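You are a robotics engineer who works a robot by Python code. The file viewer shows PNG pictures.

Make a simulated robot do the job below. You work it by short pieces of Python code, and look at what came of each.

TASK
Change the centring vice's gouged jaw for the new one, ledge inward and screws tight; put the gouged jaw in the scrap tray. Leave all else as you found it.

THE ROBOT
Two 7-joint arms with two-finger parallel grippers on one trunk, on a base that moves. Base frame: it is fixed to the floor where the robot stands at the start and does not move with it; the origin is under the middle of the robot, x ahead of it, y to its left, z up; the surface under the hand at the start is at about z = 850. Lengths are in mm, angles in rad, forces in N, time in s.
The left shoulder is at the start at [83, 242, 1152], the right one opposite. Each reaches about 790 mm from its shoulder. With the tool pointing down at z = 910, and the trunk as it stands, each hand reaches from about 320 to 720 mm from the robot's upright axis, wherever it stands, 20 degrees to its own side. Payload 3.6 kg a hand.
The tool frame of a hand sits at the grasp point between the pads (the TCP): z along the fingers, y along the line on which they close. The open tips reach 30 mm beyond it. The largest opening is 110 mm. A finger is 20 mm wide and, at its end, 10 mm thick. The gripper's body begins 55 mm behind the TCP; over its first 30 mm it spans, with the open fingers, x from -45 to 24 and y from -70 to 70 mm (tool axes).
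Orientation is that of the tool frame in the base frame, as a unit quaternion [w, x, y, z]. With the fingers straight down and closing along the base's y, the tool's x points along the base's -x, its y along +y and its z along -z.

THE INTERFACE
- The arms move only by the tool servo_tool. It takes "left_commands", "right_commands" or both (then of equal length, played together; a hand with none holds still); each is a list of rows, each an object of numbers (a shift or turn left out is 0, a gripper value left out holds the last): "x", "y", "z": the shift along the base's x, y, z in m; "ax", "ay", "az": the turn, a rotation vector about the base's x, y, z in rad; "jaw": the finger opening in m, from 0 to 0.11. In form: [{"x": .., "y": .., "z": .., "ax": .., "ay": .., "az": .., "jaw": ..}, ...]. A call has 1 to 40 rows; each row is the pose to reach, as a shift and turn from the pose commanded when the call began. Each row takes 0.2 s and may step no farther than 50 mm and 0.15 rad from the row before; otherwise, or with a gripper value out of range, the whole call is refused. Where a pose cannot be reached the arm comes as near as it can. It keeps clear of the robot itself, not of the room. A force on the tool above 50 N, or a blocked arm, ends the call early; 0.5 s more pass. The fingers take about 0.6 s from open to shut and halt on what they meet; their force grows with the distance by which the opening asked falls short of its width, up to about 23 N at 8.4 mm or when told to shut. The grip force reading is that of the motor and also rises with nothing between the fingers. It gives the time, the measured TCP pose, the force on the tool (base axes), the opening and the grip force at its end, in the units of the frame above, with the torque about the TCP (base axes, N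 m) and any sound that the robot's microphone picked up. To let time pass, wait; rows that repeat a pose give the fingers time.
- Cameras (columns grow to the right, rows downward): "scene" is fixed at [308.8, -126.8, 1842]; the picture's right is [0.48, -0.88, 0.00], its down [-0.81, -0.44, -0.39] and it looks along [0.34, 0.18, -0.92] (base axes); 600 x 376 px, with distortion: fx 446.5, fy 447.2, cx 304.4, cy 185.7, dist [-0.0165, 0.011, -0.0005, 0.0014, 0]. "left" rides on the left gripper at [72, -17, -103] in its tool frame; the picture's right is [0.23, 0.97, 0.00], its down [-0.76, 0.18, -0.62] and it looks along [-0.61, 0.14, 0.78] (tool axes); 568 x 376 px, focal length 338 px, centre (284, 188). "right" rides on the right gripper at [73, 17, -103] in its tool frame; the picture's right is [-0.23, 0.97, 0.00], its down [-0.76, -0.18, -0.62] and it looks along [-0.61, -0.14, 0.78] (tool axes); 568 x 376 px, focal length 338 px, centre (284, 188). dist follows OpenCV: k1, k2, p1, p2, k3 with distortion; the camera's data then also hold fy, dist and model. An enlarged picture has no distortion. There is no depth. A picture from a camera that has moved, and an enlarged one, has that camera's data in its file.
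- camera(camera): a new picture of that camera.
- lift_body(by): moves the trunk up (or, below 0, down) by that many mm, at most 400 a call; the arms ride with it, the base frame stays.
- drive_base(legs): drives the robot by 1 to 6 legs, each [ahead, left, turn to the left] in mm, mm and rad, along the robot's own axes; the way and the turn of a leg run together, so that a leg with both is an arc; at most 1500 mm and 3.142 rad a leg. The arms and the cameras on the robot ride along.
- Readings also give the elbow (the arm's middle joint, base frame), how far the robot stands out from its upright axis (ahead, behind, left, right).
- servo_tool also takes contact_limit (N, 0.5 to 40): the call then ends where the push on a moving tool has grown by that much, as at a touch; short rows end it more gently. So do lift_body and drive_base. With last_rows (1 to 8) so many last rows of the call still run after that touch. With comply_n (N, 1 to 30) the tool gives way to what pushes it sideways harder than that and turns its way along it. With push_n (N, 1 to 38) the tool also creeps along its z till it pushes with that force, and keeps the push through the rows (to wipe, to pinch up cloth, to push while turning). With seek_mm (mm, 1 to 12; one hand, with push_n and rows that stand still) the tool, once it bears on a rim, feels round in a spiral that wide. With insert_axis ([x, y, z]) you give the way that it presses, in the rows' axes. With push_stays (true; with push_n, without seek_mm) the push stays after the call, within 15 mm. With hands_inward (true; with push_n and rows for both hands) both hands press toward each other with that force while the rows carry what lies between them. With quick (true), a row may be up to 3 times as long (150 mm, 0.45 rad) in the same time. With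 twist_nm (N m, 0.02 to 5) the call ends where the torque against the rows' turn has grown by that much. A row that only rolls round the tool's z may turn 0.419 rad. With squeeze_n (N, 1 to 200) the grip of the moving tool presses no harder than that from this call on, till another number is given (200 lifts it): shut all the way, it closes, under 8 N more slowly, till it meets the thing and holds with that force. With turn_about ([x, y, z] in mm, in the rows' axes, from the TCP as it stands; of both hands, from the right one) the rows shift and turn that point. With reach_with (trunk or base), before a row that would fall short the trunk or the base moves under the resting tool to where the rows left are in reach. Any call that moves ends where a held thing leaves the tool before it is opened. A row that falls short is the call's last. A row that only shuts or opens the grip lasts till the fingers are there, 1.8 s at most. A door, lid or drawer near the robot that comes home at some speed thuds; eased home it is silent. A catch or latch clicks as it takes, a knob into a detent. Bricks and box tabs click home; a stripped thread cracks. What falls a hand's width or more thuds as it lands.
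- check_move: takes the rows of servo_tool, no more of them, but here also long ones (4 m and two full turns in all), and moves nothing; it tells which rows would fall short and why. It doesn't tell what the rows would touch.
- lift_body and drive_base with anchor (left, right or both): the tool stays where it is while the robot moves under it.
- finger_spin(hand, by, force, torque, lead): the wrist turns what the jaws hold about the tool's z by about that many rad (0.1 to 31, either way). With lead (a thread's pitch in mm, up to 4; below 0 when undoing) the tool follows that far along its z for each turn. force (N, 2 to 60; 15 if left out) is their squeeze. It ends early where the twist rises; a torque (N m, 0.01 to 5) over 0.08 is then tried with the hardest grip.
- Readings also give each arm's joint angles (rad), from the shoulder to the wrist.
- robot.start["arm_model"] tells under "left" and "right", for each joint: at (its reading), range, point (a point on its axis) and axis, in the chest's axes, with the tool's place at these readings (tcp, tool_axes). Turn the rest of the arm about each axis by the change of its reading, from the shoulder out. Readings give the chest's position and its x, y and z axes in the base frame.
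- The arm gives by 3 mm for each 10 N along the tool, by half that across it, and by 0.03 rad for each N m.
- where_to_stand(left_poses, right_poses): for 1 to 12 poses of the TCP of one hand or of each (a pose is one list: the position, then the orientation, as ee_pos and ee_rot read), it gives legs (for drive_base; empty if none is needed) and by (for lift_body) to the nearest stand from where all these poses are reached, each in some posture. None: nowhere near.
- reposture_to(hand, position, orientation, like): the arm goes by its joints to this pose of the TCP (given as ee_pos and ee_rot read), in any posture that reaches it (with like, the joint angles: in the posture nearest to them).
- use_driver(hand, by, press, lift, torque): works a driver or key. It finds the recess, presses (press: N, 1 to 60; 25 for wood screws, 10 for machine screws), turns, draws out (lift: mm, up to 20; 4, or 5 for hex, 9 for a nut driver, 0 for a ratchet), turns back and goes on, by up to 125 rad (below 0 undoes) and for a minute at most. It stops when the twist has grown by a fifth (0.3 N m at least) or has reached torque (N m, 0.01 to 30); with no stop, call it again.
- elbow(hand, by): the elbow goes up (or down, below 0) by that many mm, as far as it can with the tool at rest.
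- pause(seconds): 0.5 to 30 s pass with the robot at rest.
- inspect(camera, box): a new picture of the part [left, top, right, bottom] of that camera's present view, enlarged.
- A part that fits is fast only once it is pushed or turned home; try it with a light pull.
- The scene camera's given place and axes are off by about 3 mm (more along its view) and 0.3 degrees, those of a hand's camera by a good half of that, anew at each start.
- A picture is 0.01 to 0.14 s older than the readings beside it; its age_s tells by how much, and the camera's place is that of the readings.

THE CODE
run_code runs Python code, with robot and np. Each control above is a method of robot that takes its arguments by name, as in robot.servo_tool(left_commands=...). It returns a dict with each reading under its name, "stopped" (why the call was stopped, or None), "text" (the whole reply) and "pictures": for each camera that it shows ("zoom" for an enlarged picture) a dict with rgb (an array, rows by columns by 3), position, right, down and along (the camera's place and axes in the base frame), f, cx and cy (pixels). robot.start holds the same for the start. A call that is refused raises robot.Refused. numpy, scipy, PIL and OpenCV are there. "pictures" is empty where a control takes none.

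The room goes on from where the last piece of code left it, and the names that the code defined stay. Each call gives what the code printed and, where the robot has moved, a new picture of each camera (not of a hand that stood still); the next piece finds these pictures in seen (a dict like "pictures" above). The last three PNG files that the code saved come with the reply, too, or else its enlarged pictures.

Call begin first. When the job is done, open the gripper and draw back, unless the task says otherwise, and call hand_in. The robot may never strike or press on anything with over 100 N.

Request:
begin()

```text
The code runs in /workdir/runs/start0.
time: 0.0
left_ee_pos: [374.1, 429.9, 1166.8]
left_ee_rot: [0.0, -0.001, 1.0, 0.0]
left_contact_force: [0.0, -0.7, -0.6]
left_torque: [-0.02, 0.04, 0.0]
left_finger_gap: 109.9
left_gripper_force: 0.1
left_joint angles: [0.3, 2.274, 0.021, 1.874, 2.861, -1.826, 0.82]
left_elbow: [88.1, 476.4, 1357.4]
right_ee_pos: [484.7, -45.6, 1131.2]
right_ee_rot: [-0.001, -0.001, 1.0, 0.0]
right_contact_force: [0.0, -0.8, 0.5]
right_torque: [-0.02, 0.05, 0.01]
right_finger_gap: 109.9
right_gripper_force: 0.1
right_joint angles: [2.283, 0.283, -1.756, 1.511, -1.682, 1.925, -2.583]
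right_elbow: [348.8, -300.0, 1302.5]
trunk travel left (down, up): [-269.0, 494.0]
robot x, y, heading: [1.5, 0.2, 0.002]
stands out: [541.0, 273.0, 553.0, 368.0]
chest position: [64.3, -0.3, 1154.3]
chest axes: [[0.9841, 0.0, -0.1775], [0.0, 1.0, -0.0002], [0.1775, 0.0002, 0.9841]]
at 0 s; pictures: scene, right, left
```

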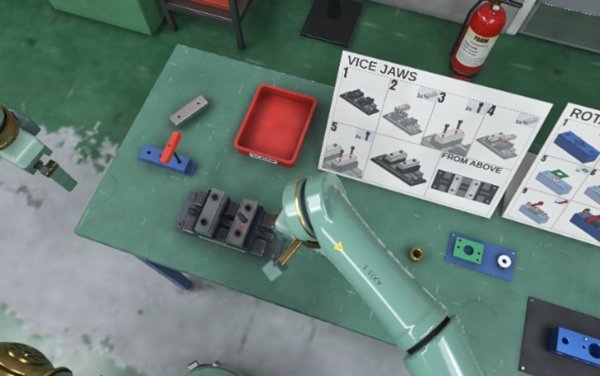

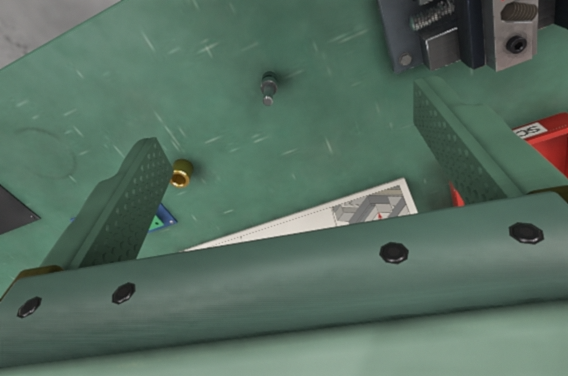

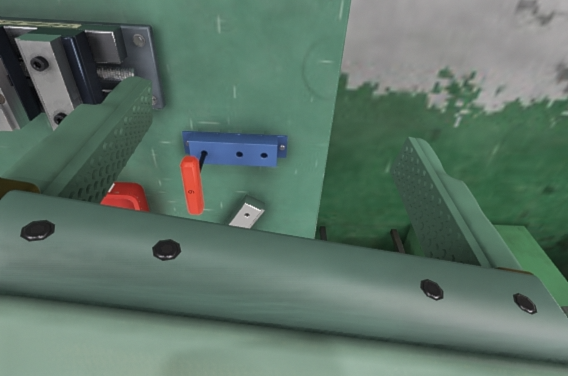

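```python
from PIL import Image
print(robot.start.keys())
print(robot.start['arm_model'])
a=robot.inspect(camera='scene',box=[315,45,555,225])
b=robot.inspect(camera='scene',box=[165,170,305,275])
c=robot.inspect(camera='scene',box=[120,75,330,190])
print(a['text'])
for k,v in a['pictures'].items():
    print(k,{kk:(vv if kk!='rgb' else vv.shape) for kk,vv in v.items()})
```

```text
dict_keys(['stopped', 'text', 'time', 'left_ee_pos', 'left_ee_rot', 'left_contact_force', 'left_torque', 'left_finger_gap', 'left_gripper_force', 'left_joint angles', 'left_elbow', 'right_ee_pos', 'right_ee_rot', 'right_contact_force', 'right_torque', 'right_finger_gap', 'right_gripper_force', 'right_joint angles', 'right_elbow', 'trunk travel left (down, up)', 'robot x, y, heading', 'stands out', 'chest position', 'chest axes', 'pictures', 'arm_model'])
{'left': {'at': [0.30037, 2.27486, 0.02164, 1.87536, 2.8599, -1.82596, 0.8203], 'range': [[-1.15192, 2.96706], [-0.40143, 2.56563], [-2.56563, 2.56563], [0.03491, 2.51327], [-2.86234, 2.86234], [-2.86234, 2.86234], [-3.00197, 3.00197]], 'point': [[19.4, 173.5, 0.2], [19.4, 241.5, 0.2], [1.4, 312.9, 58.1], [-12.8, 478.9, 202.3], [79.0, 477.7, 232.5], [267.7, 430.3, 254.5], [277.5, 430.3, 200.4]], 'axis': [[0.0, -1.0, -0.0002], [0.9551, 0.0, 0.2964], [0.1919, -0.7621, -0.6184], [0.2466, 0.6473, -0.7212], [-0.9638, 0.2419, -0.1123], [-0.7116, -0.5914, 0.3792], [-0.178, -0.0006, 0.984]], 'slides': [False, False, False, False, False, False, False], 'tcp': [301.5, 430.4, 67.6], 'tool_axes': [[-0.984, -0.0008, -0.178], [-0.0009, 1.0, 0.0004], [0.178, 0.0006, -0.984]]}, 'right': {'at': [2.28219, 0.28344, -1.75598, 1.5118, -1.6832, 1.92545, -2.58239], 'range': [[-1.15192, 2.96706], [-0.40143, 2.56563], [-2.56563, 2.56563], [0.03491, 2.51327], [-2.86234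, 2.86234], [-2.86234, 2.86234], [-3.00197, 3.00197]], 'point': [[19.4, -173.9, 0.2], [19.4, -241.9, 0.1], [87.4, -268.1, 58.8], [255.8, -301.7, 197.0], [310.5, -226.1, 222.3], [383.1, -44.9, 237.4], [392.9, -44.9, 183.3]], 'axis': [[0.0, -1.0, -0.0002], [0.6533, 0.0001, -0.7571], [0.7269, -0.2798, 0.6271], [-0.6031, 0.1767, 0.7779], [0.3707, 0.9255, 0.0773], [-0.3637, 0.734, -0.5735], [0.1771, 0.0002, -0.9842]], 'slides': [False, False, False, False, False, False, False], 'tcp': [416.8, -44.9, 50.4], 'tool_axes': [[-0.9842, -0.0002, -0.1771], [-0.0002, 1.0, 0.0001], [0.1771, 0.0002, -0.9842]]}}
2.09 times; it has an f, cx and cy of its own
zoom {'position': array([ 308.8, -126.8, 1842. ]), 'right': array([ 0.4768, -0.879 ,  0.    ]), 'down': array([-0.8109, -0.4399, -0.386 ]), 'along': array([ 0.3393,  0.184 , -0.9225]), 'f': 933.0, 'cx': 26.5, 'cy': 294.1, 'age_s': 0.042, 'rgb': (377, 600, 3)}
at 0 s; pictures: 002_zoom.png, 003_zoom.png, 004_zoom.png
```

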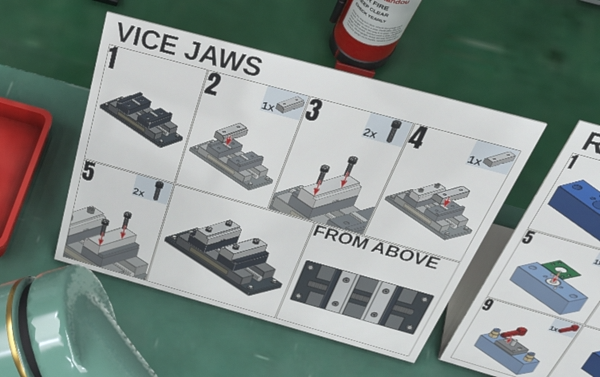

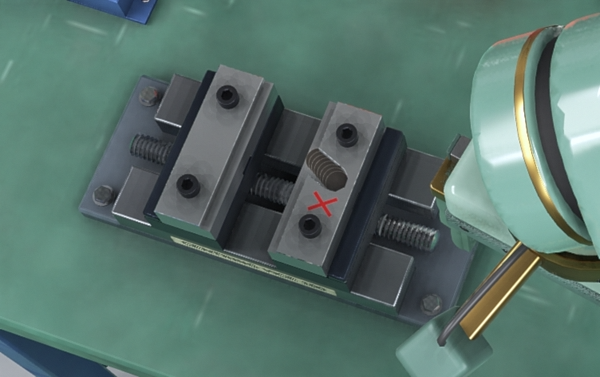

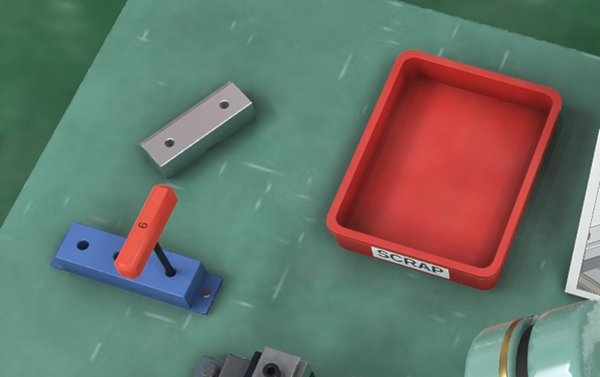

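```python
a=robot.inspect(camera='scene',box=[360,140,510,215])
b=robot.inspect(camera='scene',box=[150,80,230,135])
c=robot.inspect(camera='scene',box=[190,180,280,255])
```

```text
at 0 s; pictures: 005_zoom.png, 006_zoom.png, 007_zoom.png
```

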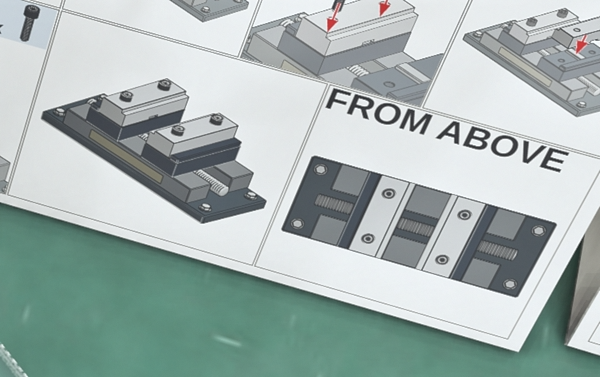

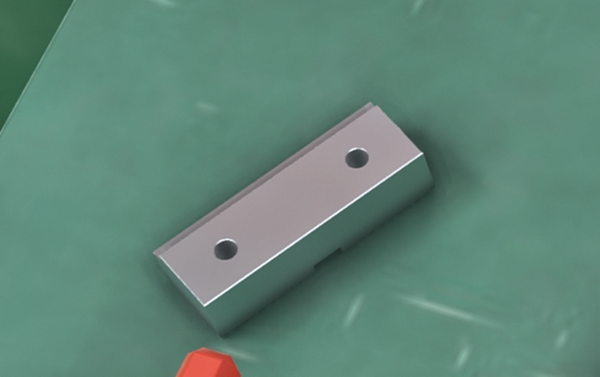

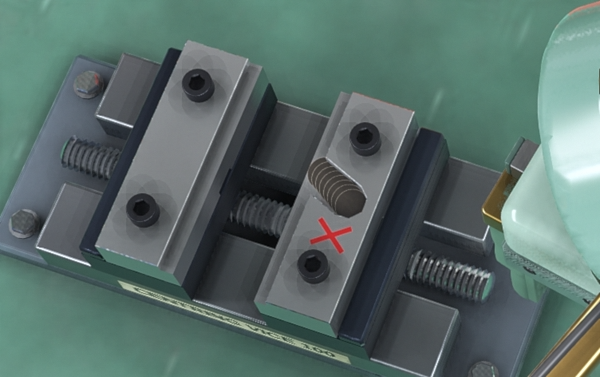

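```python
import cv2, json
from scipy.spatial.transform import Rotation as Rot
np.set_printoptions(precision=2,suppress=True,linewidth=150)
def ray(p,u,v):
    if 'dist' in p and p['dist'] is not None:
        K=np.array([[p['f'],0,p['cx']],[0,p.get('fy',p['f']),p['cy']],[0,0,1.]])
        x,y=cv2.undistortPoints(np.array([[[u,v]]],float),K,np.array(p['dist'],float))[0,0]
    else:
        x=(u-p['cx'])/p['f']; y=(v-p['cy'])/p['f']
    d=np.array(p['right'])*x+np.array(p['down'])*y+np.array(p['along'])
    return np.array(p['position'],float),d/np.linalg.norm(d)
def onz(p,u,v,z):
    o,d=ray(p,u,v); return o+d*(z-o[2])/d[2]
def proj(p,X):
    X=np.array(X,float)-p['position']
    z=X@p['along']
    return np.array([p['cx']+p['f']*(X@p['right'])/z,p['cy']+p.get('fy',p['f'])*(X@p['down'])/z])
def tri(obs):
    A=np.zeros((3,3));B=np.zeros(3)
    rs=[ray(*o) for o in obs]
    for o,d in rs:
        M=np.eye(3)-np.outer(d,d);A+=M;B+=M@o
    X=np.linalg.solve(A,B)
    return X,[round(float(np.linalg.norm(np.cross(X-o,d))),2) for o,d in rs]
def Z(r): return r['pictures']['zoom']
pv=Z(c); pj=Z(b)
for z in (900,920,940):
    print(z,[onz(pv,*q,z) for q in [(365,135),(313,265),(197,83),(142,208)]])
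for z in (870,880):
    print(z,[onz(pj,*q,z) for q in [(357,157),(226,249)]])
S=robot.start['pictures']
print({k:{kk:vv for kk,vv in v.items() if kk!='rgb'} for k,v in S.items()})
print('key',tri([(S['scene'],171,147),(S['left'],191,184)]))
print('keyhole',tri([(S['scene'],180,162),(S['left'],203,155)]))
print('screw',tri([(pv,197,83),(S['left'],62,118)]),tri([(pv,142,208),(S['left'],39,63)]))
print('screw',tri([(pv,365,135),(S['right'],517,45)]))
print('jawhole',tri([(pj,226,249),(S['left'],247,214)]))
print('tray',[onz(S['scene'],*q,890) for q in [(261,84),(317,97),(293,166),(234,148)]])
print('table',[onz(S['scene'],*q,850) for q in [(178,45),(75,232),(400,347)]])
```

```text
900 [array([549.41, 147.9 , 900.  ]), array([486.95, 136.5 , 900.  ]), array([534.6 , 227.52, 900.  ]), array([473.21, 216.59, 900.  ])]
920 [array([544.3 , 142.07, 920.  ]), array([483.17, 130.91, 920.  ]), array([529.81, 220.  , 920.  ]), array([469.72, 209.29, 920.  ])]
940 [array([539.19, 136.24, 940.  ]), array([479.39, 125.32, 940.  ]), array([525.01, 212.48, 940.  ]), array([466.23, 202.  , 940.  ])]
870 [array([738.46, 415.89, 870.  ]), array([681.91, 436.19, 870.  ])]
880 [array([734.04, 410.3 , 880.  ]), array([678.07, 430.4 , 880.  ])]
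{'scene': {'position': array([ 308.8, -126.8, 1842. ]), 'right': array([ 0.48, -0.88,  0.  ]), 'down': array([-0.81, -0.44, -0.39]), 'along': array([ 0.34,  0.18, -0.92]), 'f': 446.5, 'cx': 304.4, 'cy': 185.7, 'fy': 447.2, 'dist': array([-0.02,  0.01, -0.  ,  0.  ,  0.  ]), 'model': 'radial', 'age_s': 0.042}, 'right': {'position': array([ 410.2,  -28.2, 1233.6]), 'right': array([0.23, 0.97, 0.  ]), 'down': array([ 0.76, -0.18,  0.62]), 'along': array([ 0.61, -0.14, -0.78]), 'f': 338.3, 'cx': 284.0, 'cy': 188.0, 'age_s': 0.028}, 'left': {'position': array([ 301.6,  413.6, 1270.6]), 'right': array([-0.23,  0.97, -0.  ]), 'down': array([0.76, 0.18, 0.62]), 'along': array([ 0.61,  0.14, -0.78]), 'f': 338.3, 'cx': 284.0, 'cy': 188.0, 'age_s': 0.039}}
key (array([576.5 , 361.62, 945.1 ]), [1.68, 1.68])
keyhole (array([578.26, 361.45, 871.91]), [1.71, 1.71])
screw (array([526.05, 215.04, 931.91]), [0.96, 0.96]) (array([466.51, 204.01, 933.56]), [0.88, 0.88])
screw (array([533.94, 135.91, 947.33]), [3.82, 3.82])
jawhole (array([684.93, 440.63, 863.2 ]), [0.53, 0.53])
tray [array([853.37, 294.92, 890.  ]), array([886.82, 150.62, 890.  ]), array([690.28, 110.62, 890.  ]), array([664.43, 258.16, 890.  ])]
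table [array([878.23, 582.62, 850.  ]), array([317.38, 483.72, 850.  ]), array([ 447.29, -279.51,  850.  ])]
at 0 s; pictures: none, as the robot has not moved
```

```python
def q2R(q): return Rot.from_quat([q[1],q[2],q[3],q[0]]).as_matrix()
def R2q(R):
    q=Rot.from_matrix(R).as_quat(); return [float(q[3]),float(q[0]),float(q[1]),float(q[2])]
RD=np.diag([-1.,1,-1])
def Rz(deg): return Rot.from_euler('z',deg,degrees=True).as_matrix()
def down(yaw=0,tilt=0): 
    # tilt>0: fingers lean toward the camera side's opposite (camera looks more straight down when tilt<0)
    return Rz(yaw)@RD@Rot.from_euler('y',tilt,degrees=True).as_matrix()
last=robot.start
def pose(h):
    return np.array(last[h+'_ee_pos'],float),q2R(last[h+'_ee_rot'])
def upd(r):
    global last
    if 'left_ee_pos' in r: last=r
    return r
def show(h='left',r=None):
    r=r or last
    p=np.array(r[h+'_ee_pos']);R=q2R(r[h+'_ee_rot'])
    yaw=np.degrees(np.arctan2(-R[0,1],R[1,1]))
    print(h,'t',r['time'],'pos',p,'yaw %.1f'%yaw,'z',np.round(R[:,2],3).tolist(),'F',r[h+'_contact_force'],'T',r[h+'_torque'],'gap',r[h+'_finger_gap'],r[h+'_gripper_force'],'q',np.round(r[h+'_joint angles'],2).tolist(),'stop',r['stopped'])
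def mkrows(h,P,R=None,step=40,astep=0.13,jaw=None,hold=0):
    p0,R0=pose(h)
    P=np.array(P,float) if P is not None else p0
    rv=Rot.from_matrix(R@R0.T).as_rotvec() if R is not None else np.zeros(3)
    n=int(max(1,np.ceil(np.linalg.norm(P-p0)/step),np.ceil(np.linalg.norm(rv)/astep)))
    rows=[]
    for i in list(range(1,n+1))+[n]*hold:
        d=(P-p0)*i/n/1000;a=rv*i/n
        r=dict(x=float(d[0]),y=float(d[1]),z=float(d[2]),ax=float(a[0]),ay=float(a[1]),az=float(a[2]))
        if jaw is not None: r['jaw']=jaw/1000
        rows.append(r)
    return rows
def go(h,P,R=None,step=40,astep=0.13,jaw=None,hold=0,quiet=False,**kw):
    rows=mkrows(h,P,R,step,astep,jaw,hold)
    r=upd(robot.servo_tool(**{h+'_commands':rows},**kw))
    if not quiet or r['stopped']: show(h)
    return r
def chk(h,P,R=None):
    print(robot.check_move(**{h+'_commands':mkrows(h,P,R,step=60,astep=.2)})['text'])
def PP(P,R): return [float(x) for x in P]+R2q(R)
L=[PP([535,138,935],down(10)),PP([476,128,1080],down(10)),PP([577,361,940],down(10)),PP([577,361,1080],down(10)),PP([710,425,865],down(-20)),PP([740,200,880],down(10))]
print(robot.where_to_stand(left_poses=L)['text'])
print(robot.where_to_stand(left_poses=L[:4])['text'])
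chk('left',[710,425,900],down(-20))
chk('left',[740,200,900],down(10))
chk('left',[500,140,1050],down(10))
```

```text
legs: [[150.0, 0.0, 0.0]]
by: -100.0
legs: [[75.0, 0.0, 0.0]]
by: 0.0
left hand would fall short: row 7, 8 (row 7: joint 1, 2 at its end (1 is at the shoulder); short by 37.0 mm and 0.017 rad; the last pose is in reach with the trunk moved by -150.0 mm; with reach_with the robot looks for a place from which the rows are in reach)
left hand would fall short: row 7, 8, 9 (row 7: joint 1, 2 at its end (1 is at the shoulder); short by 54.0 mm and 0.017 rad; the last pose is in reach with the trunk moved by -150.0 mm; with reach_with the robot looks for a place from which the rows are in reach)
every row is in reach
at 0 s; pictures: scene
```

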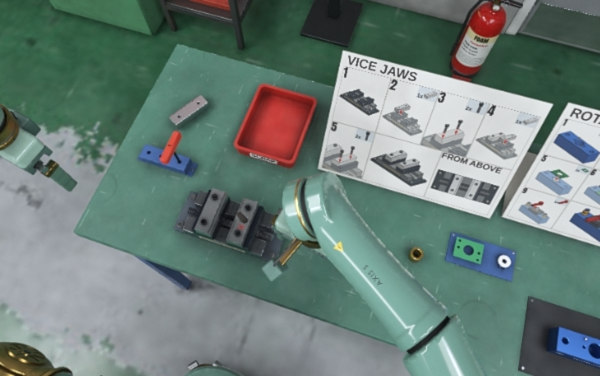

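```python
r=go('right',[430,-190,1130],down(0))
r=go('left',[470,170,1060],down(10))
V={}
def snap(name,cam='left'):
    p=robot.camera(camera=cam)['pictures'][cam]; V[name]=p; return p
def zoom(name,cam,box):
    p=Z(robot.inspect(camera=cam,box=[int(round(x)) for x in box])); V[name]=p; return p
def zat(name,cam,X,w=100):
    p=robot.camera(camera=cam)['pictures'][cam]
    u,v=proj(p,X); H,W=p['rgb'].shape[:2]; h=w*H/W
    u=min(max(u,w/2),W-w/2); v=min(max(v,h/2),H-h/2)
    return zoom(name,cam,[u-w/2,v-h/2,u+w/2,v+h/2])
snap('v1')
zat('v1z','left',[505,132,930],200)
```

```text
right t 1.3 pos [ 430.8 -186.4 1127.5] yaw 0.1 z [-0.0, 0.002, -1.0] F [-0.1, 0.5, -0.4] T [0.03, -0.02, 0.04] gap 109.9 0.1 q [2.39, 0.76, -1.81, 1.94, -1.72, 1.96, -2.66] stop None
left t 3.5 pos [ 465.7  173.2 1059.9] yaw 10.0 z [-0.004, 0.004, -1.0] F [-0.2, -0.4, 0.4] T [-0.01, -0.02, 0.02] gap 109.9 0.1 q [-0.68, 2.54, 0.97, 1.88, 2.55, -1.54, 1.65] stop None
at 4 s; pictures: scene, right, left, 018_zoom.png
```

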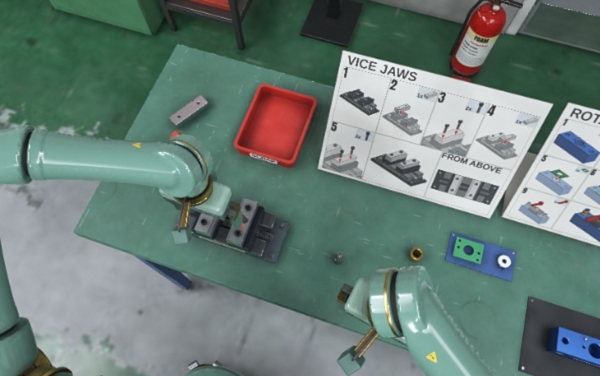

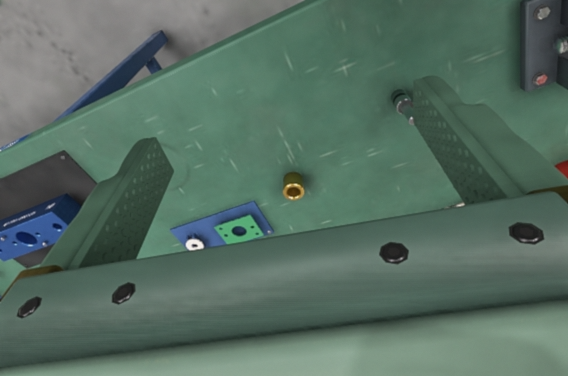

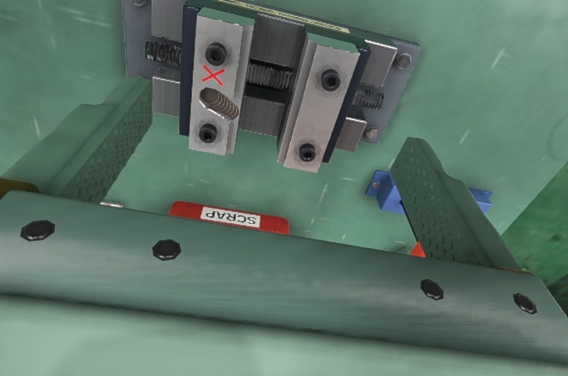

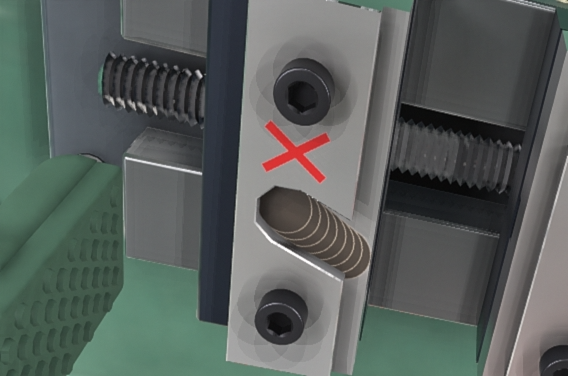

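```python
r=upd(robot.pause(seconds=1)); show(); print(r['text'])
print([onz(S['scene'],*q,850) for q in [(318,168),(490,218)]])
r=go('left',[440,220,1080],down(10))
r=upd(robot.drive_base(legs=[[100,0,0]])); print(r['text'])
```

```text
left t 4.5 pos [ 467.   171.2 1060.1] yaw 10.0 z [-0.004, 0.004, -1.0] F [0.5, -0.8, 0.5] T [0.03, 0.02, -0.03] gap 109.9 0.0 q [-0.68, 2.54, 0.97, 1.88, 2.54, -1.54, 1.65] stop None
time: 4.5
left_ee_pos: [467.0, 171.2, 1060.1]
left_ee_rot: [-0.002, -0.087, 0.996, 0.002]
left_contact_force: [0.5, -0.8, 0.5]
left_mean force: [-0.2, 0.23, -0.04]
left_torque: [0.03, 0.02, -0.03]
left_finger_gap: 109.9
left_gripper_force: 0.0
left_joint angles: [-0.677, 2.545, 0.97, 1.878, 2.545, -1.536, 1.649]
left_elbow: [297.5, 396.6, 1315.0]
right_ee_pos: [431.1, -186.5, 1127.6]
right_ee_rot: [-0.001, -0.001, 1.0, 0.0]
right_contact_force: [0.1, 0.0, -0.1]
right_mean force: [-0.03, -0.08, -0.14]
right_torque: [0.0, -0.02, 0.02]
right_finger_gap: 109.9
right_gripper_force: 0.0
right_joint angles: [2.389, 0.761, -1.81, 1.939, -1.716, 1.97, -2.656]
right_elbow: [283.2, -436.6, 1291.7]
trunk travel left (down, up): [-269.0, 494.0]
robot x, y, heading: [1.5, 0.2, 0.002]
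stands out: [522.0, 273.0, 471.0, 504.0]
chest position: [64.5, -0.5, 1153.9]
chest axes: [[0.984, 0.0, -0.178], [0.0, 1.0, 0.0], [0.178, 0.0, 0.984]]
[array([730.77,  64.16, 850.  ]), array([ 808.68, -349.7 ,  850.  ])]
left t 6.1 pos [ 439.3  219.5 1082.5] yaw 10.1 z [0.002, -0.004, -1.0] F [0.1, 0.8, -1.0] T [-0.02, 0.0, 0.0] gap 109.9 0.1 q [-0.62, 2.35, 1.0, 1.99, 2.56, -1.67, 1.68] stop None
time: 8.1
left_ee_pos: [539.3, 216.1, 1082.2]
left_ee_rot: [0.002, -0.085, 0.996, -0.002]
left_contact_force: [-0.1, 0.8, 0.3]
left_torque: [0.01, 0.0, 0.02]
left_finger_gap: 109.9
left_gripper_force: 0.0
left_joint angles: [-0.623, 2.349, 0.998, 1.99, 2.562, -1.669, 1.679]
left_elbow: [362.7, 446.0, 1307.9]
right_ee_pos: [527.2, -189.0, 1128.5]
right_ee_rot: [-0.001, 0.001, 1.0, 0.001]
right_contact_force: [-0.8, 0.1, 0.0]
right_torque: [-0.02, 0.0, -0.02]
right_finger_gap: 109.9
right_gripper_force: 0.1
right_joint angles: [2.382, 0.761, -1.812, 1.941, -1.717, 1.963, -2.653]
right_elbow: [383.9, -436.2, 1293.3]
trunk travel left (down, up): [-271.0, 492.0]
robot x, y, heading: [100.2, -0.5, -0.003]
stands out: [494.0, 290.0, 521.0, 504.0]
chest position: [162.9, -0.7, 1158.4]
chest axes: [[0.9846, -0.0032, -0.1749], [0.0033, 1.0, 0.0], [0.1749, -0.0006, 0.9846]]
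at 8 s; pictures: scene, right, left
```

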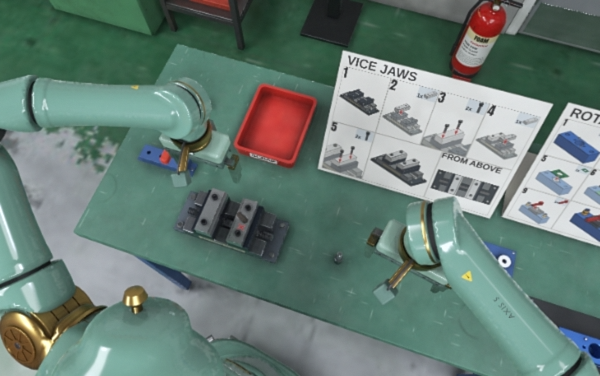

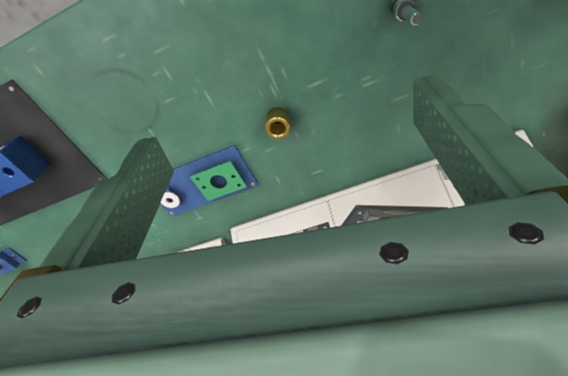

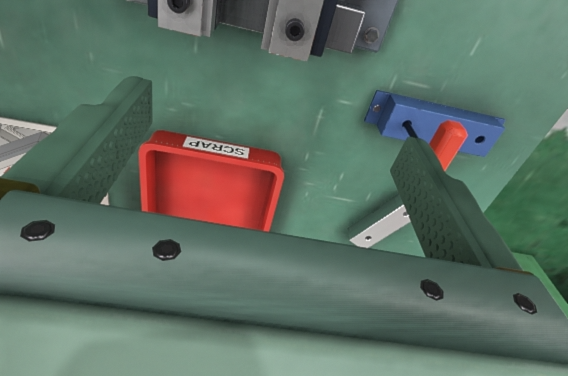

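```python
VP={}
def settle(h,P,R,n=2,tol=0.6):
    for i in range(n):
        p,R0=pose(h)
        if np.linalg.norm(p-P)<tol and Rot.from_matrix(R@R0.T).magnitude()<0.004: break
        go(h,P,R,hold=1,quiet=True)
def look(name,X,yaw,h='left',dz=95,back=15,w=200,tilt=0):
    R=down(yaw,tilt); P=np.array(X,float)-R[:,2]*dz+R[:,0]*back
    go(h,P,R,hold=2,quiet=True); upd(robot.pause(seconds=0.6)); show(h)
    snap(name,h); zat(name+'z',h,X,w); VP[name]=pose(h); VP[name+'z']=pose(h)
J0=[505,131,930]
look('a1',J0,10)
look('a2',J0,-80)
look('a3',J0,-170)
```

```text
left t 10.1 pos [ 490.6  130.7 1026. ] yaw 9.8 z [0.004, -0.004, -1.0] F [0.5, 0.6, 0.4] T [0.0, 0.02, 0.02] gap 109.9 0.0 q [-0.77, 2.54, 1.09, 2.17, 2.37, -1.44, 1.97] stop None
left t 13.7 pos [ 501.4  145.1 1024.6] yaw -79.7 z [0.005, 0.003, -1.0] F [-0.4, 0.3, 0.2] T [0.0, -0.02, 0.0] gap 109.9 0.1 q [-0.94, 2.45, 1.28, 2.15, 2.37, -1.67, 0.5] stop None
left t 17.6 pos [ 520.3  133.2 1023.1] yaw -170.1 z [0.004, 0.004, -1.0] F [1.2, 0.0, 0.7] T [0.01, -0.03, 0.02] gap 109.9 0.0 q [-0.99, 2.5, 1.28, 2.06, 2.35, -1.67, -1.12] stop None
at 18 s; pictures: scene, left, 028_zoom.png, 033_zoom.png, 038_zoom.png
```

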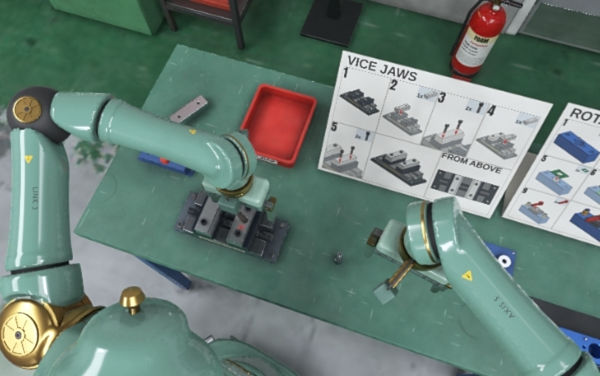

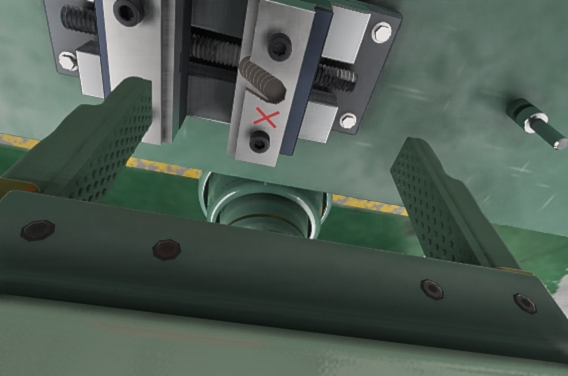

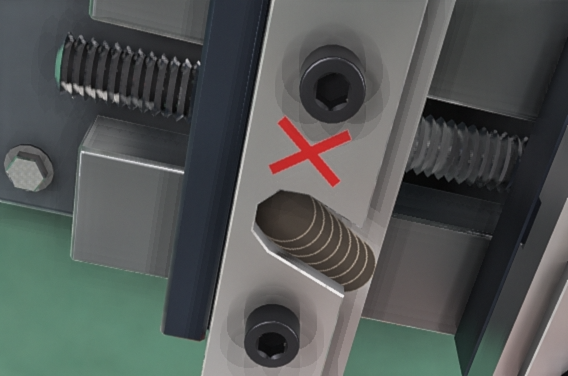

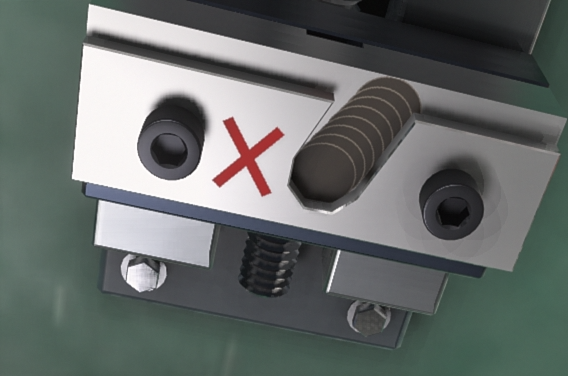

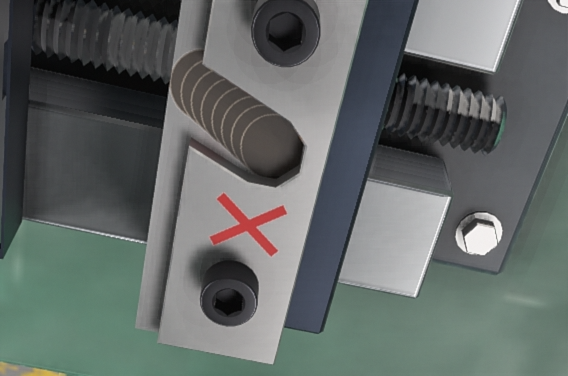

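```python
from scipy.optimize import least_squares
def redc(p):
    im=p['rgb'].astype(float); m=(im[...,0]>im[...,1]*1.8)&(im[...,0]>110)
    n,l,st,ce=cv2.connectedComponentsWithStats(m.astype(np.uint8)); i=1+np.argmax(st[1:,4]); return tuple(ce[i])
for k in ['v1z','a1z','a2z','a3z']: print(k,redc(V[k]),V[k]['f'],V[k]['cx'],V[k]['cy'],V[k]['position'],repr(V[k]['along'].tolist()))
def corr(p,c):
    # c: camera-frame correction (t3, r3)
    M=np.array([p['right'],p['down'],p['along']],float).T
    q=dict(p); q['position']=np.array(p['position'],float)+M@c[:3]
    M2=M@Rot.from_rotvec(c[3:6]).as_matrix()
    q['right'],q['down'],q['along']=M2.T
    return q
OBS=[('v1z','A',303,96),('v1z','B',280,323),('a1z','A',333,90),('a1z','B',271,343),('a2z','A',169,149),('a2z','B',453,211),('a3z','A',228,300),('a3z','B',285,32)]
OBS+=[(k,'X',*redc(V[k])) for k in ['v1z','a1z','a2z','a3z']]
OBS+=[('a2z','c1',72,179),('a3z','c1',273,364),('a2z','c2',83,43),('a3z','c2',158,343),('a2z','b1',143,276),('a3z','b1',480,237),('a2z','b2',369,321),('a1z','b2',27,171),('a2z','g',344-344+414,113),('a1z','g',344,296)]
def BA(OBS,c0=np.zeros(6),sig=(1.5,0.003)):
    names=sorted(set(o[1] for o in OBS))
    X0=[tri([(V[o[0]],o[2],o[3]) for o in OBS if o[1]==n])[0] for n in names]
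    def f(x):
        c=x[:6];res=[]
        for o in OBS:
            p=corr(V[o[0]],c);X=x[6+3*names.index(o[1]):][:3]
            d=np.linalg.norm(X-p['position'])
            res+=list((proj(p,X)-o[2:4])*d/p['f']/0.3)
        return np.r_[res,c[:3]/sig[0],c[3:]/sig[1]]
    s=least_squares(f,np.r_[c0,np.ravel(X0)])
    print('cam',s.x[:3],s.x[3:6]*1000,'rms mm',np.sqrt(np.mean(s.fun[:-6]**2))*0.3)
    pts={n:s.x[6+3*i:9+3*i] for i,n in enumerate(names)}
    for n in names: print(n,pts[n])
    print(np.round(s.fun[:-6].reshape(-1,2)*0.3,2).tolist())
    return s.x[:6],pts
CL,pts=BA(OBS)
print(np.linalg.norm(pts['A']-pts['B']),np.degrees(np.arctan2(*(pts['B']-pts['A'])[[1,0]])))
```

```text
v1z (np.float64(295.2628205128205), np.float64(151.71875)) 960.7 497.0 472.0 [ 397.4  143.2 1163.8] [0.5714, 0.2472, -0.7826]
a1z (np.float64(309.2342995169082), np.float64(151.46557971014494)) 960.7 309.6 437.9 [ 420.7  102.3 1129.8] [0.5756, 0.2385, -0.7822]
a2z (np.float64(247.50365934797074), np.float64(156.20558882235528)) 960.7 309.6 429.4 [ 473.1  214.5 1128.1] [0.2527, -0.5677, -0.7835]
a3z (np.float64(247.18419033000768), np.float64(224.27551803530315)) 956.3 298.1 424.1 [ 588.9  163.3 1127.6] [-0.571, -0.2423, -0.7844]
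cam [1.29 2.52 0.82] [-1.91 -1.04 -6.84] rms mm 0.47184766897161823
A [479.51 132.31 944.57]
B [537.6  143.11 944.93]
X [495.14 134.1  937.68]
b1 [487.75  62.31 876.26]
b2 [558.38  71.64 869.35]
c1 [464.   116.03 940.11]
c2 [458.61 143.36 939.78]
g [524.83 155.29 934.11]
[[-0.26, 0.31], [-0.17, 0.3], [0.59, 0.27], [1.05, 0.28], [-0.96, -0.15], [-1.18, 0.14], [0.58, -0.52], [0.58, -0.63], [0.05, 0.23], [0.74, 0.3], [-1.03, 0.13], [0.71, -0.57], [-0.2, 0.22], [-0.19, -0.25], [-0.37, 0.37], [-0.36, -0.44], [-0.0, 0.0], [-0.0, -0.0], [-0.13, -0.18], [-0.14, 0.16], [0.36, 0.47], [0.45, -0.43]]
59.08876360614549 10.533230565909872
at 18 s; pictures: none, as the robot has not moved
```

```python
K0=[577,375,915]
go('left',[540,250,1070],down(-170))
look('k3',K0,-170,dz=145,back=20,w=260)
look('k2',K0,-80,dz=145,back=20,w=260)
look('k1',K0,10,dz=145,back=20,w=260)
```

```text
left t 18.8 pos [ 542.2  252.5 1066.6] yaw -169.8 z [0.003, -0.006, -1.0] F [0.0, 0.9, -0.3] T [0.01, 0.01, 0.01] gap 109.9 0.0 q [-0.83, 2.19, 1.18, 2.0, 2.48, -1.83, -1.4] stop None
left t 21.3 pos [ 595.8  373.9 1061.7] yaw -170.1 z [-0.002, 0.004, -1.0] F [-0.3, -0.5, -0.7] T [-0.04, 0.0, 0.01] gap 109.9 0.1 q [-0.88, 2.07, 1.16, 1.68, 2.46, -1.96, -1.77] stop None
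left t 25.0 pos [ 572.9  396.7 1061.7] yaw -79.9 z [0.002, -0.001, -1.0] F [-0.2, 0.3, -0.2] T [0.01, 0.01, 0.03] gap 109.9 0.0 q [-0.56, 2.05, 0.78, 1.74, 2.48, -1.81, -0.34] stop None
left t 28.7 pos [ 558.5  371.1 1059.9] yaw 9.9 z [0.0, 0.0, -1.0] F [0.5, 0.1, -0.6] T [-0.01, 0.0, 0.01] gap 109.9 0.1 q [-0.33, 2.22, 0.42, 1.84, 2.52, -1.52, 1.11] stop None
at 29 s; pictures: scene, left, 045_zoom.png, 050_zoom.png, 055_zoom.png
```

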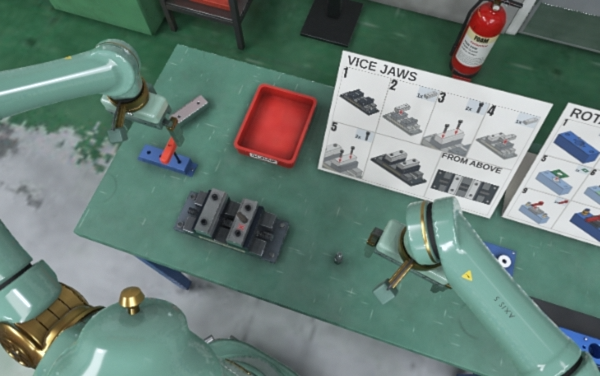

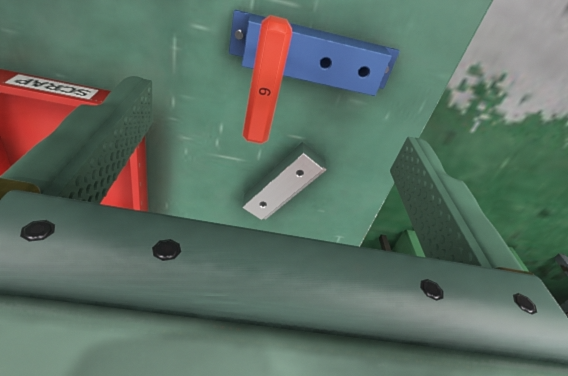

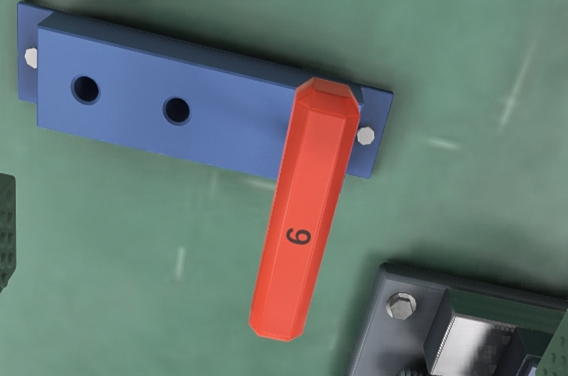

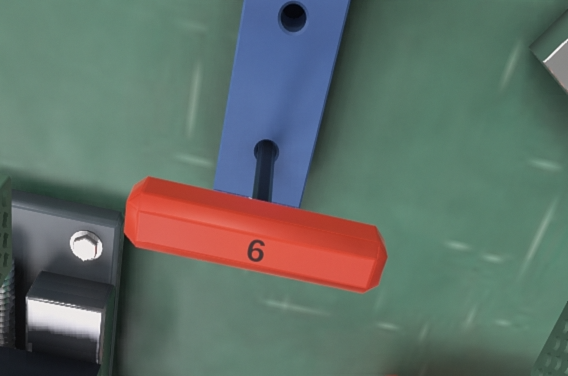

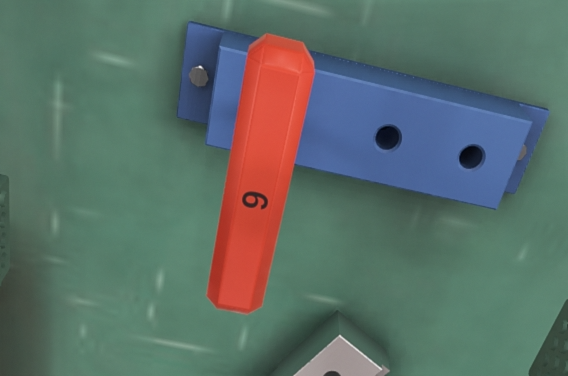

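```python
OBS+=[('k3z','six',298,237),('k2z','six',256,250),('k1z','six',255,200),('k3z','H1',176,110),('k2z','H1',292,16),('k1z','H1',388,137),('k3z','H2',86,90),('k1z','H2',471,157),('k3z','hb',366,136),('k1z','hb',198,76),('k2z','hc',301,207),('k1z','hc',206,144),('k3z','vb',400,307),('k2z','vb',87,246)]
CL,pts=BA(OBS)
def C(k): return corr(V[k],CL)
zH=pts['H1'][2]
print('keyhole',onz(C('k2z'),265,151,zH))
zk=pts['six'][2]
for k,qs in [('k2z',[(137,209),(374,258),(136,232),(370,280)]),('k1z',[(262,66),(297,70),(220,305),(250,309)]),('k3z',[(305,110),(341,115),(262,334),(291,338)])]:
    print(k,[onz(C(k),*q,zk) for q in qs])
N0=[695,428,880]
go('left',[620,400,1060],down(10))
look('n1',N0,10,dz=140,back=20,w=180)
look('n2',N0,-80,dz=140,back=20,w=180)
look('n3',N0,-170,dz=140,back=20,w=180)
```

```text
cam [0.75 2.05 0.77] [-1.28  1.96 -6.03] rms mm 0.43378309510419116
A [479.38 132.27 943.1 ]
B [537.78 143.19 943.45]
H1 [564.25 413.75 879.48]
H2 [558.46 445.71 881.58]
X [495.09 134.09 936.15]
b1 [487.87  61.77 874.27]
b2 [558.88  71.47 867.18]
c1 [463.82 115.88 938.59]
c2 [458.36 143.35 938.21]
g [524.97 155.5  932.62]
hb [578.28 339.89 859.47]
hc [595.29 350.71 877.46]
six [573.19 366.81 964.18]
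vb [517.98 293.92 869.96]
[[-0.21, 0.34], [-0.15, 0.4], [0.52, 0.26], [0.97, 0.26], [-1.02, -0.12], [-1.28, 0.1], [0.54, -0.54], [0.55, -0.66], [0.08, 0.28], [0.66, 0.29], [-1.1, 0.14], [0.66, -0.61], [-0.24, 0.27], [-0.24, -0.31], [-0.4, 0.41], [-0.4, -0.48], [-0.16, 0.18], [-0.14, -0.19], [-0.28, -0.38], [-0.29, 0.33], [0.33, 0.41], [0.4, -0.38], [-0.17, -0.46], [-0.16, 0.73], [0.48, -0.29], [-0.2, -0.32], [0.15, 0.73], [0.65, -0.46], [-0.04, 0.0], [-0.04, -0.01], [0.33, 0.04], [0.32, 0.0], [0.19, 0.22], [0.2, -0.2], [-0.21, -0.32], [-0.25, 0.26]]
keyhole [572.8  366.92 879.48]
k2z [array([537.11, 365.91, 964.18]), array([606.41, 379.29, 964.18]), array([538.77, 358.91, 964.18]), array([608.68, 372.2 , 964.18])]
k1z [array([539.99, 355.3 , 964.18]), array([537.36, 363.81, 964.18]), array([609.8 , 368.86, 964.18]), array([607.44, 377.97, 964.18])]
k3z [array([606.58, 378.83, 964.18]), array([609.18, 369.63, 964.18]), array([537.29, 363.91, 964.18]), array([539.61, 354.79, 964.18])]
left t 29.6 pos [ 617.5  400.1 1061.3] yaw 9.8 z [-0.002, 0.004, -1.0] F [0.3, -0.1, 0.1] T [-0.01, 0.01, -0.01] gap 109.9 0.2 q [-0.53, 2.3, 0.51, 1.52, 2.61, -1.57, 0.94] stop None
left t 31.8 pos [ 675.3  423.7 1016.6] yaw 10.4 z [0.001, -0.008, -1.0] F [-0.1, 0.3, 0.8] T [0.03, 0.02, -0.03] gap 109.9 0.1 q [-0.86, 2.35, 0.72, 1.19, 2.57, -1.58, 0.82] stop None
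left t 35.4 pos [ 693.1  449.1 1022.7] yaw -80.3 z [0.003, -0.003, -1.0] F [-0.4, -0.6, -0.3] T [0.01, -0.01, 0.01] gap 109.9 0.1 q [-1.01, 2.32, 1.02, 1.01, 2.49, -1.8, -0.73] stop None
left t 39.3 pos [ 715.1  431.  1022.1] yaw -169.9 z [0.0, 0.0, -1.0] F [-0.1, -0.3, 0.0] T [-0.02, -0.03, 0.0] gap 109.9 0.0 q [-1.16, 2.39, 1.28, 0.88, 2.41, -1.92, -2.23] stop None
at 39 s; pictures: scene, left, 062_zoom.png, 067_zoom.png, 072_zoom.png
```

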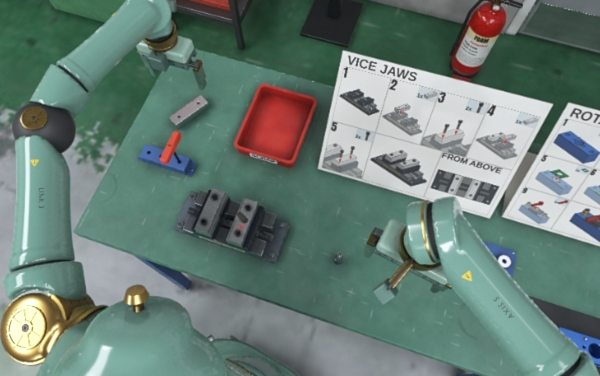

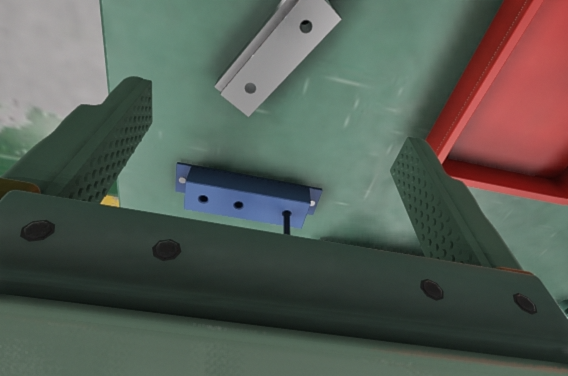

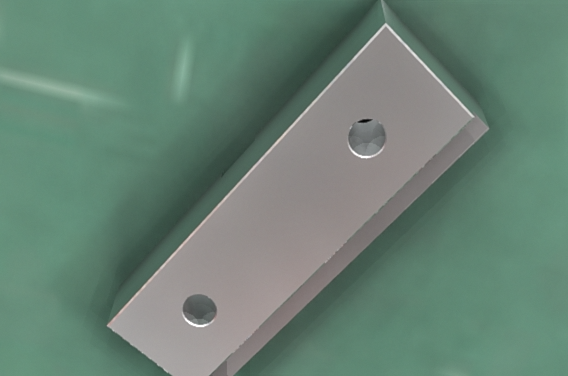

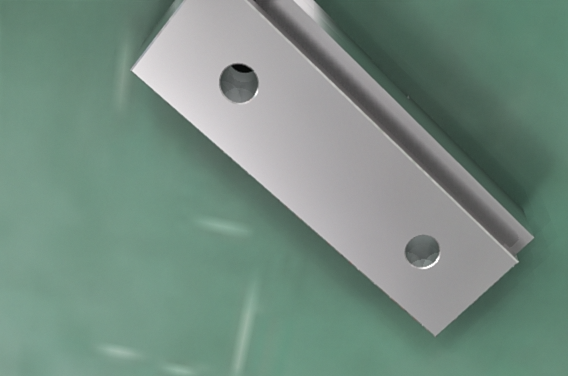

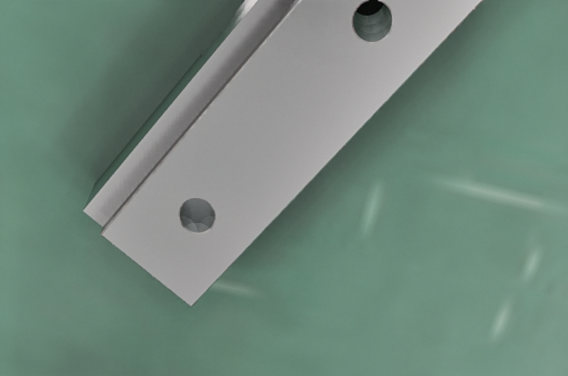

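```python
OBS+=[('n1z','N1',366,138),('n1z','N2',199,310),('n1z','nb1',386,24),('n1z','nb2',107,326),('n1z','nl1',474,116),('n1z','ne1',489,128),
('n2z','N1',239,83),('n2z','N2',422,251),('n2z','nb1',131,69),('n2z','nb2',436,336),
('n3z','N1',197,215),('n3z','N2',372,21),('n3z','nb1',191,306),('n3z','nl1',101,234),('n3z','ne1',83,210)]
CL,pts=BA(OBS)
d=pts['N2']-pts['N1'];print(np.linalg.norm(d),np.degrees(np.arctan2(d[1],d[0])))
e=d/np.linalg.norm(d);nn=np.array([-e[1],e[0],0]);m=(pts['N1']+pts['N2'])/2
for k in ['nb1','nb2','nl1','ne1']: print(k,(pts[k]-m)@e,(pts[k]-m)@nn,pts[k][2])
for q in [(518,262),(535,237)]:
    X=onz(C('n2z'),*q,m[2]-(0 if q[0]==518 else 4));print((X-m)@e,(X-m)@nn)
print('bottom corner',[onz(C('n1z'),381,-1,z) for z in (850,855)],pts['nb1'])
d=pts['B']-pts['A'];e=d/np.linalg.norm(d);nn=np.array([-e[1],e[0],0]);m=(pts['A']+pts['B'])/2
for k in ['c1','c2']: print(k,(pts[k]-m)@e,(pts[k]-m)@nn,pts[k][2])
```

```text
cam [0.68 2.22 0.59] [-0.87  2.63 -6.59] rms mm 0.4332212935988454
A [479.38 132.26 943.21]
B [537.8  143.23 943.57]
H1 [564.22 413.78 879.41]
H2 [558.37 445.76 881.51]
N1 [678.66 442.79 879.17]
N2 [734.09 423.29 879.33]
X [495.1  134.09 936.26]
b1 [487.94  61.68 874.24]
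b2 [558.99  71.49 867.12]
c1 [463.83 115.82 938.68]
c2 [458.35 143.3  938.3 ]
g [524.97 155.56 932.72]
hb [578.31 339.86 859.35]
hc [595.35 350.73 877.37]
nb1 [655.57 436.08 879.03]
nb2 [749.12 403.39 877.15]
ne1 [666.83 467.65 875.57]
nl1 [664.85 461.9  880.16]
six [573.21 366.81 964.27]
vb [518.02 293.78 869.85]
[[-0.22, 0.33], [-0.17, 0.4], [0.49, 0.27], [0.94, 0.27], [-1.03, -0.13], [-1.3, 0.09], [0.5, -0.55], [0.51, -0.67], [0.06, 0.27], [0.63, 0.3], [-1.12, 0.13], [0.62, -0.62], [-0.26, 0.29], [-0.25, -0.32], [-0.41, 0.43], [-0.41, -0.49], [-0.18, 0.21], [-0.16, -0.22], [-0.3, -0.41], [-0.31, 0.35], [0.31, 0.39], [0.38, -0.37], [-0.21, -0.47], [-0.19, 0.72], [0.44, -0.28], [-0.25, -0.33], [0.11, 0.73], [0.59, -0.44], [-0.1, 0.01], [-0.1, -0.02], [0.27, 0.04], [0.26, 0.0], [0.16, 0.19], [0.17, -0.17], [-0.22, -0.35], [-0.27, 0.29], [0.7, -0.32], [0.51, -0.22], [0.6, -0.32], [0.23, -0.24], [0.08, 0.01], [0.19, 0.03], [-0.22, 0.92], [-0.42, 0.77], [-0.2, 0.95], [0.19, 0.27], [-0.27, -0.6], [-0.22, -0.52], [-0.39, -0.66], [0.09, -0.0], [0.19, -0.01]]
58.76435387246396 -19.375869673874675
nb1 -48.93672562568153 -13.983603029312809 879.0328515055913
nb2 50.1481387315043 -13.787383175824457 877.1502350114738
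nl1 -48.75103138245182 13.447117722228745 880.1605749272636
ne1 -48.805004411088895 19.532960108292063 875.5659119139616
48.78888848317573 14.933875213011719
48.6653457825799 21.34326897073744
bottom corner [array([657.21, 436.81, 850.  ]), array([656.33, 436.08, 855.  ])] [655.57 436.08 879.03]
c1 -48.05685909612651 -13.291655754979004 938.6751015125651
c2 -48.38210448504336 14.734631198134748 938.2952985470985
at 39 s; pictures: none, as the robot has not moved
```

```python
KP=np.array([573.1,366.8,952.]); KR=down(10.9)
go('left',[620,400,1050],down(-80))
go('left',[KP[0],KP[1],1020],KR,jaw=50,hold=2)
settle('left',np.array([KP[0],KP[1],1020]),KR); show()
go('left',KP,KR,step=15,hold=2,contact_limit=5)
settle('left',KP,KR); show()
snap('kg'); zoom('kgz','left',[164,60,404,220])
```

```text
left t 42.3 pos [ 617.7  400.8 1048.4] yaw -79.6 z [0.0, 0.0, -1.0] F [-0.5, 0.0, 0.5] T [0.01, 0.0, 0.01] gap 109.9 0.0 q [-0.69, 2.17, 0.81, 1.54, 2.48, -1.74, -0.46] stop None
left t 45.4 pos [ 576.1  366.  1018.8] yaw 10.7 z [-0.004, 0.004, -1.0] F [-0.7, 0.0, -0.3] T [-0.01, -0.03, 0.01] gap 49.9 0.1 q [-0.42, 2.28, 0.39, 1.81, 2.48, -1.37, 1.06] stop None
left t 46.9 pos [ 572.8  368.  1021.2] yaw 11.2 z [0.008, -0.001, -1.0] F [0.0, -0.1, -0.6] T [-0.02, 0.01, 0.01] gap 49.9 0.1 q [-0.4, 2.27, 0.39, 1.83, 2.47, -1.36, 1.08] stop None
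left t 50.2 pos [572.9 365.7 951.6] yaw 10.7 z [-0.004, -0.002, -1.0] F [-0.2, 0.5, 0.2] T [-0.03, -0.02, 0.01] gap 49.9 0.0 q [-0.59, 2.26, 0.4, 1.84, 2.3, -1.2, 1.06] stop None
left t 51.2 pos [573.7 368.1 952.4] yaw 11.1 z [-0.006, -0.005, -1.0] F [0.2, -0.1, 0.0] T [0.02, 0.01, 0.0] gap 49.9 0.0 q [-0.59, 2.25, 0.4, 1.83, 2.31, -1.2, 1.06] stop None
at 51 s; pictures: scene, left, 082_zoom.png
```

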